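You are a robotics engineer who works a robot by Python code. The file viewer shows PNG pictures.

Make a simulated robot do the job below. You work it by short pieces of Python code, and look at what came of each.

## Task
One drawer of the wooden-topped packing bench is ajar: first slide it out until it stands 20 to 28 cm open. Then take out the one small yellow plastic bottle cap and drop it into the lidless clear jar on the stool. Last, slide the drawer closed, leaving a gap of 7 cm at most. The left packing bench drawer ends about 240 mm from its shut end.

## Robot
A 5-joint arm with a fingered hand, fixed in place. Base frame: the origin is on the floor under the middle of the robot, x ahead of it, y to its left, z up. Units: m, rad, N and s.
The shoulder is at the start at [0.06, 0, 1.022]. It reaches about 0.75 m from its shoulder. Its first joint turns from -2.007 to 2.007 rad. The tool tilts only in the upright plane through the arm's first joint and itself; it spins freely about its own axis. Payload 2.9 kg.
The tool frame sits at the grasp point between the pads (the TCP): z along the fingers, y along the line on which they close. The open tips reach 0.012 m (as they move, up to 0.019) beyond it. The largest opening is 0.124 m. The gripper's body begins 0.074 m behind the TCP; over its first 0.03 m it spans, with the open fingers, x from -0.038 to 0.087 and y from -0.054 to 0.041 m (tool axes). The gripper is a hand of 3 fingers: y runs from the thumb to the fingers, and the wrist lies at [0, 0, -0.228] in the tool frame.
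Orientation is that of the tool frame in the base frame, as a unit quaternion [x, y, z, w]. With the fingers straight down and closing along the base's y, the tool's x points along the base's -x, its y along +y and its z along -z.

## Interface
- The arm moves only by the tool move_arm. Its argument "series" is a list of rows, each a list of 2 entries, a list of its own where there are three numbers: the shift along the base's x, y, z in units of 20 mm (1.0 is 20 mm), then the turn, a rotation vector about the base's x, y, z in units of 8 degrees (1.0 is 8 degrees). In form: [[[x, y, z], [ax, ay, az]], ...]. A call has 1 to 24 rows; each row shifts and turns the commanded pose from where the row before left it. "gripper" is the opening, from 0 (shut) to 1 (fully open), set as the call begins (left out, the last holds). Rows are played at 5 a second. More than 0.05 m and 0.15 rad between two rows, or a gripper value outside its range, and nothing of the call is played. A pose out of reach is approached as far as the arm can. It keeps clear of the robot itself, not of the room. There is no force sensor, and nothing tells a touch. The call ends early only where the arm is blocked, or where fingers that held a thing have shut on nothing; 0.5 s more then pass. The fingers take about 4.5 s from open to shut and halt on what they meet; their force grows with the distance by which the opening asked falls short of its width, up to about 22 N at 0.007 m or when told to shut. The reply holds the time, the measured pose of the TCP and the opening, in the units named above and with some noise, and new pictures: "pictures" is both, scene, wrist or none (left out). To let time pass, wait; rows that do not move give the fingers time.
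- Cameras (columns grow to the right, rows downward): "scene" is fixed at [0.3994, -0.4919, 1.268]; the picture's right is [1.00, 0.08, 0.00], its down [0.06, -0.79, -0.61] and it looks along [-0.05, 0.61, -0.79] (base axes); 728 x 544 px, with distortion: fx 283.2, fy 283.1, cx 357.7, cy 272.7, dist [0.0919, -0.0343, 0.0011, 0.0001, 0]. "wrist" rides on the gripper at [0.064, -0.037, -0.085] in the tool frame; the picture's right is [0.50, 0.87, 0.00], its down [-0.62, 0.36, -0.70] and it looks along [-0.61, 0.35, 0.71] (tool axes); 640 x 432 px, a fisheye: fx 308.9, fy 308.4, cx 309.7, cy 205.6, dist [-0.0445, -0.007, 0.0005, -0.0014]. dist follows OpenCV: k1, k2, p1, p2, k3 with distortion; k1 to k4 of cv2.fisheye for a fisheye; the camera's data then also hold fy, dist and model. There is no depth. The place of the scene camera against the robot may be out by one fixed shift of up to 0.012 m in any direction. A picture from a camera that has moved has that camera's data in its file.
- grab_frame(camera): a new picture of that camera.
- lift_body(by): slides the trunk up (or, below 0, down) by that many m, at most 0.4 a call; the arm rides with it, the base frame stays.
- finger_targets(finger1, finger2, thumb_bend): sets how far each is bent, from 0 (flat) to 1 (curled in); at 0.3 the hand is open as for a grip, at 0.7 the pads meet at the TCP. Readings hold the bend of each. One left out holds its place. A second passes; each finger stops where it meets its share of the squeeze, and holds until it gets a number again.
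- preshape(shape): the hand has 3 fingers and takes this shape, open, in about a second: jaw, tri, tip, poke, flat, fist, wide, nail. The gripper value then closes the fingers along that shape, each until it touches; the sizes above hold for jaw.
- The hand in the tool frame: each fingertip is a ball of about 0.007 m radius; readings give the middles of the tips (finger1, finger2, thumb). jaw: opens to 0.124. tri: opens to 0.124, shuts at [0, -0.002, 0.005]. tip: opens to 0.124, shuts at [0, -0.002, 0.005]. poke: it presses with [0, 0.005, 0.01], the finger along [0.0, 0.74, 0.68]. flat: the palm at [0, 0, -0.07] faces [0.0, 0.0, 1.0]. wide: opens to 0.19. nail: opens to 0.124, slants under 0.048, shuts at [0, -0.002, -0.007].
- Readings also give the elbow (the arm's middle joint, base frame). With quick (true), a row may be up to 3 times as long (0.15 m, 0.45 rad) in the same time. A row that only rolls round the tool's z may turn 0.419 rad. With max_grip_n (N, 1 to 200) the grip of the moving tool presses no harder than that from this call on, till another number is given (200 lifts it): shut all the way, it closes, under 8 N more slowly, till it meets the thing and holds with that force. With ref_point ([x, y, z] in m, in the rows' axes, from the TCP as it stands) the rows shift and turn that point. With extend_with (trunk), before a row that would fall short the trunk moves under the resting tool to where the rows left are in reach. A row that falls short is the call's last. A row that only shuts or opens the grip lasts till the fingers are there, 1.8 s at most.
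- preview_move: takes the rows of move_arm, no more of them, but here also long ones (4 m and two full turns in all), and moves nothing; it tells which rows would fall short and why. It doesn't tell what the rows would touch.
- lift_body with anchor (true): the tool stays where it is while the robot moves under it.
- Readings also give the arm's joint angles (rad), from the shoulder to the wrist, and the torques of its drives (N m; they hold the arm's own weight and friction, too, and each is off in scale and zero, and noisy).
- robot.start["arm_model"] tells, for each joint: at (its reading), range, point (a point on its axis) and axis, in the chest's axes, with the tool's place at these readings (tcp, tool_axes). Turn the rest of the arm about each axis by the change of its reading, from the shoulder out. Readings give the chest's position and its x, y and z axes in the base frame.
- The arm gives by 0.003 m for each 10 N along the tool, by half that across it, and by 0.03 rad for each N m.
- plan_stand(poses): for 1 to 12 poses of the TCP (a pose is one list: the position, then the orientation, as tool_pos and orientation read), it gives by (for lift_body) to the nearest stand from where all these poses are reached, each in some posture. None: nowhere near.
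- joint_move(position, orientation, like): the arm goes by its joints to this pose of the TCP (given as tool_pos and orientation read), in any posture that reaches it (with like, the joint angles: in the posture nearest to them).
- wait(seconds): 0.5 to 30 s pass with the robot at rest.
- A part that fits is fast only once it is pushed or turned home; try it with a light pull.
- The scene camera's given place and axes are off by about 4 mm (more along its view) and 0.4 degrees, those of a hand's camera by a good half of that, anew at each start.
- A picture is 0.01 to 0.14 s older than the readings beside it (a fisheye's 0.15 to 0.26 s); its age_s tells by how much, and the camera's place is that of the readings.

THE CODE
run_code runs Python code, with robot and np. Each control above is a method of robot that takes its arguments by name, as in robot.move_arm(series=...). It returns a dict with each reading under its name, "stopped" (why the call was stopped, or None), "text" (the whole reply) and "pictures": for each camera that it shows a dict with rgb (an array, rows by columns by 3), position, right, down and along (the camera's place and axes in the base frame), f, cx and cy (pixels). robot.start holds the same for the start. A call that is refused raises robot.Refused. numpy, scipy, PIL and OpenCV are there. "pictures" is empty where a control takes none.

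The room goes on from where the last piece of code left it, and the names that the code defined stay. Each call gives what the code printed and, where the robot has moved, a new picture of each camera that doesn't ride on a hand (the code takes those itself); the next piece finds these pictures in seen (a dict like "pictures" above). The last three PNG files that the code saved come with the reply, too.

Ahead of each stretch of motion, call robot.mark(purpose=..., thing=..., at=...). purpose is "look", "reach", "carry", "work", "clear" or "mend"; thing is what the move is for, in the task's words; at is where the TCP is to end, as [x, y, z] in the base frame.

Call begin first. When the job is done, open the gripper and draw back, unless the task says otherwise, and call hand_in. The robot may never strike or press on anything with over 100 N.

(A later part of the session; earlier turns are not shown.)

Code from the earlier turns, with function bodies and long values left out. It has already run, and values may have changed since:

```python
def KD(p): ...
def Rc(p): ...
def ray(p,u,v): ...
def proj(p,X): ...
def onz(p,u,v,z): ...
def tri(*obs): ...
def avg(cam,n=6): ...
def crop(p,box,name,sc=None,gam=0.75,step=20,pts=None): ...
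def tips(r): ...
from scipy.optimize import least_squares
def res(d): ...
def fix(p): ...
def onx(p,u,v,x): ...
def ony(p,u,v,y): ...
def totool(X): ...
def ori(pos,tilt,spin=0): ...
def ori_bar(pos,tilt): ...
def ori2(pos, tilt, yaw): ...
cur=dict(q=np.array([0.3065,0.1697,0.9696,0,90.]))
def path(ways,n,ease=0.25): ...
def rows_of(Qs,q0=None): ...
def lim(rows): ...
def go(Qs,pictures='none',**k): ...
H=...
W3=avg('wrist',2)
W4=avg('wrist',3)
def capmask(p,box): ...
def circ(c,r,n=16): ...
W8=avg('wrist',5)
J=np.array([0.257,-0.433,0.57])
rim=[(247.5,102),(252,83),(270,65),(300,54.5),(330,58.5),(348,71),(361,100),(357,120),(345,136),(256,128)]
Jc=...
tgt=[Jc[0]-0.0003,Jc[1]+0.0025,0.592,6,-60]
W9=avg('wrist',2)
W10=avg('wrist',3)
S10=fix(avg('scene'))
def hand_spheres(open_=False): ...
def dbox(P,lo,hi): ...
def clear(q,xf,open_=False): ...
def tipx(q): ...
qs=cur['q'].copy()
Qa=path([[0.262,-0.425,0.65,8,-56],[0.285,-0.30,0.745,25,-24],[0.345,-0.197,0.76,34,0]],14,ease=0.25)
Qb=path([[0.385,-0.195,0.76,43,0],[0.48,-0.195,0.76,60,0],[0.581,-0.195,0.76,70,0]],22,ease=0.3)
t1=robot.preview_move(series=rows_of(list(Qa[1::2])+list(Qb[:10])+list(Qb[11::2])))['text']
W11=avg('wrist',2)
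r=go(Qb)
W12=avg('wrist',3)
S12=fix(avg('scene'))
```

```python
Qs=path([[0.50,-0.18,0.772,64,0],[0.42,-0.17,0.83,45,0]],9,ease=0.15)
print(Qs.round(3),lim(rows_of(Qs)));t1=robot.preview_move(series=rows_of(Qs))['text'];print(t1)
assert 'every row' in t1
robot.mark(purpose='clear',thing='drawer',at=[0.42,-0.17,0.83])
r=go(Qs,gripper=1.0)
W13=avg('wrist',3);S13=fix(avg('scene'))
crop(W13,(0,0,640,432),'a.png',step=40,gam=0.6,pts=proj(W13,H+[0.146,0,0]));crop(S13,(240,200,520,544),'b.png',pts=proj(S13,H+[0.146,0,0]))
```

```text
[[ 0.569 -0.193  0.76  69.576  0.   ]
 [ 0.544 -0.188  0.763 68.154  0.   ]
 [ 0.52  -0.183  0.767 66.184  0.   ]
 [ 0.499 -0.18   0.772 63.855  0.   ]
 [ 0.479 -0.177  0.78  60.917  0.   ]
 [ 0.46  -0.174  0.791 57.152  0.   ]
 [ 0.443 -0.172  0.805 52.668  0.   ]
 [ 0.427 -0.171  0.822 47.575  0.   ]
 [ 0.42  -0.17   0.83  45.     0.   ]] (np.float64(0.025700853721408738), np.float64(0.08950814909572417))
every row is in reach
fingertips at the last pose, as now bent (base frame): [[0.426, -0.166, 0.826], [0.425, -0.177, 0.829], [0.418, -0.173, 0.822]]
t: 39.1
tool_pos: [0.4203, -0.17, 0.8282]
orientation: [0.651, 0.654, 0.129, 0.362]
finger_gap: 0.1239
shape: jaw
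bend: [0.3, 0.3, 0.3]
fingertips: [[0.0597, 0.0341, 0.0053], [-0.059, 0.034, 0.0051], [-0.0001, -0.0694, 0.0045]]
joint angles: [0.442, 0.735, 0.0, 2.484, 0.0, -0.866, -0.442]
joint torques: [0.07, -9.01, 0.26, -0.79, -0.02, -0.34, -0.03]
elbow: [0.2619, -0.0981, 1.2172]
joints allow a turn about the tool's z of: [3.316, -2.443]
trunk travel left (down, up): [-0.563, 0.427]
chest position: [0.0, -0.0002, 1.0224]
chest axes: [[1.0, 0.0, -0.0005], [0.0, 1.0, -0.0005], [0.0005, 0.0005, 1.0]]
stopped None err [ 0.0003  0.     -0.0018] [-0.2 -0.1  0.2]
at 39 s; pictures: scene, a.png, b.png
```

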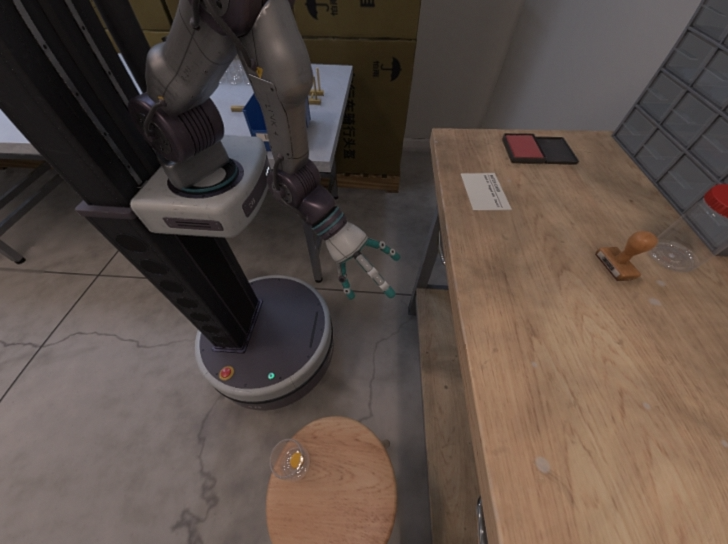

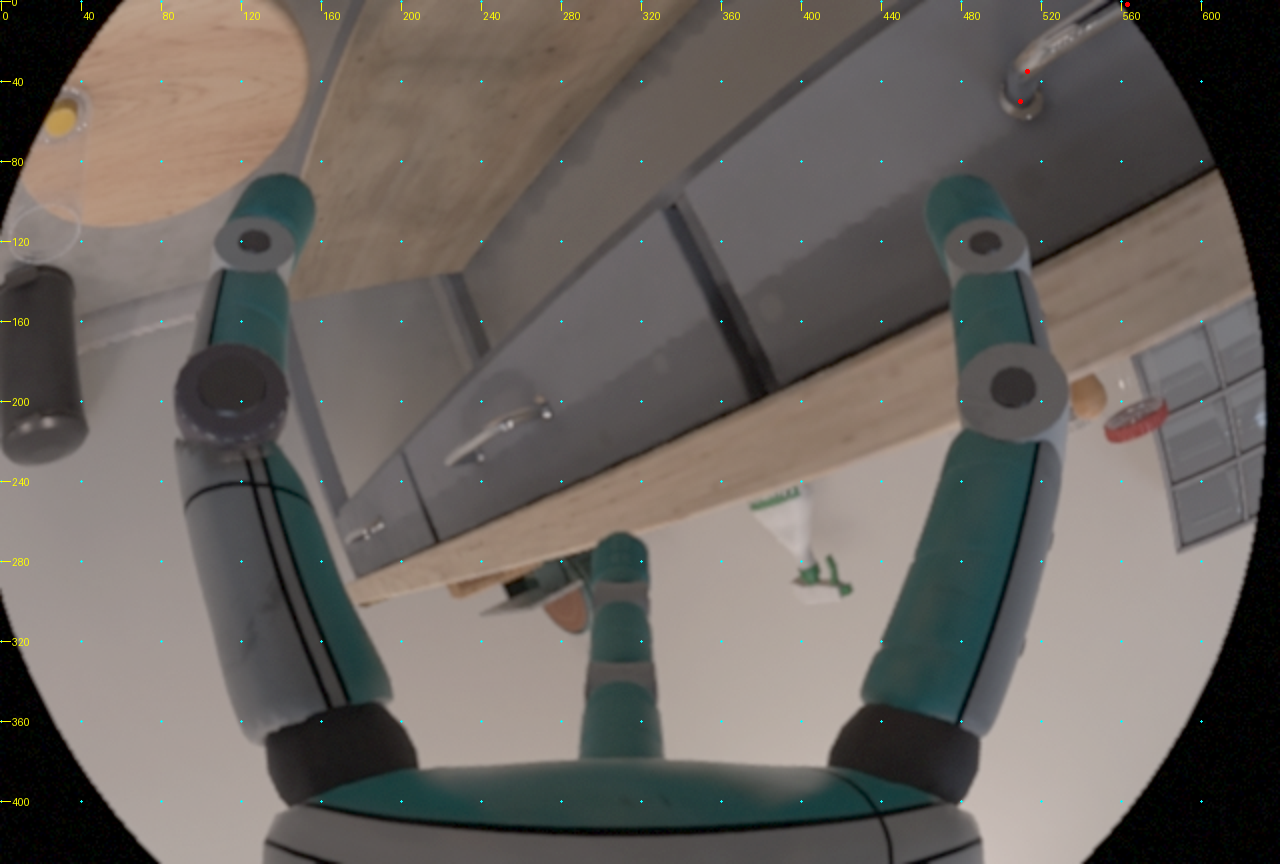

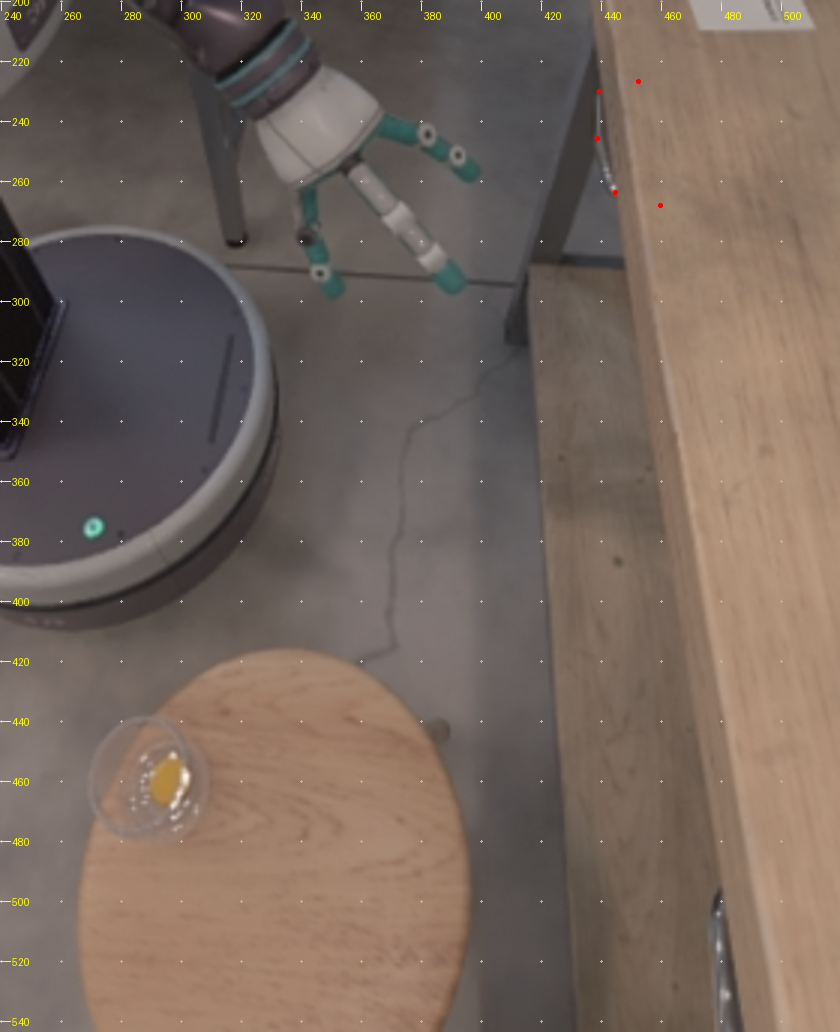

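Request:
hand_in()

```text
Handed in.
```

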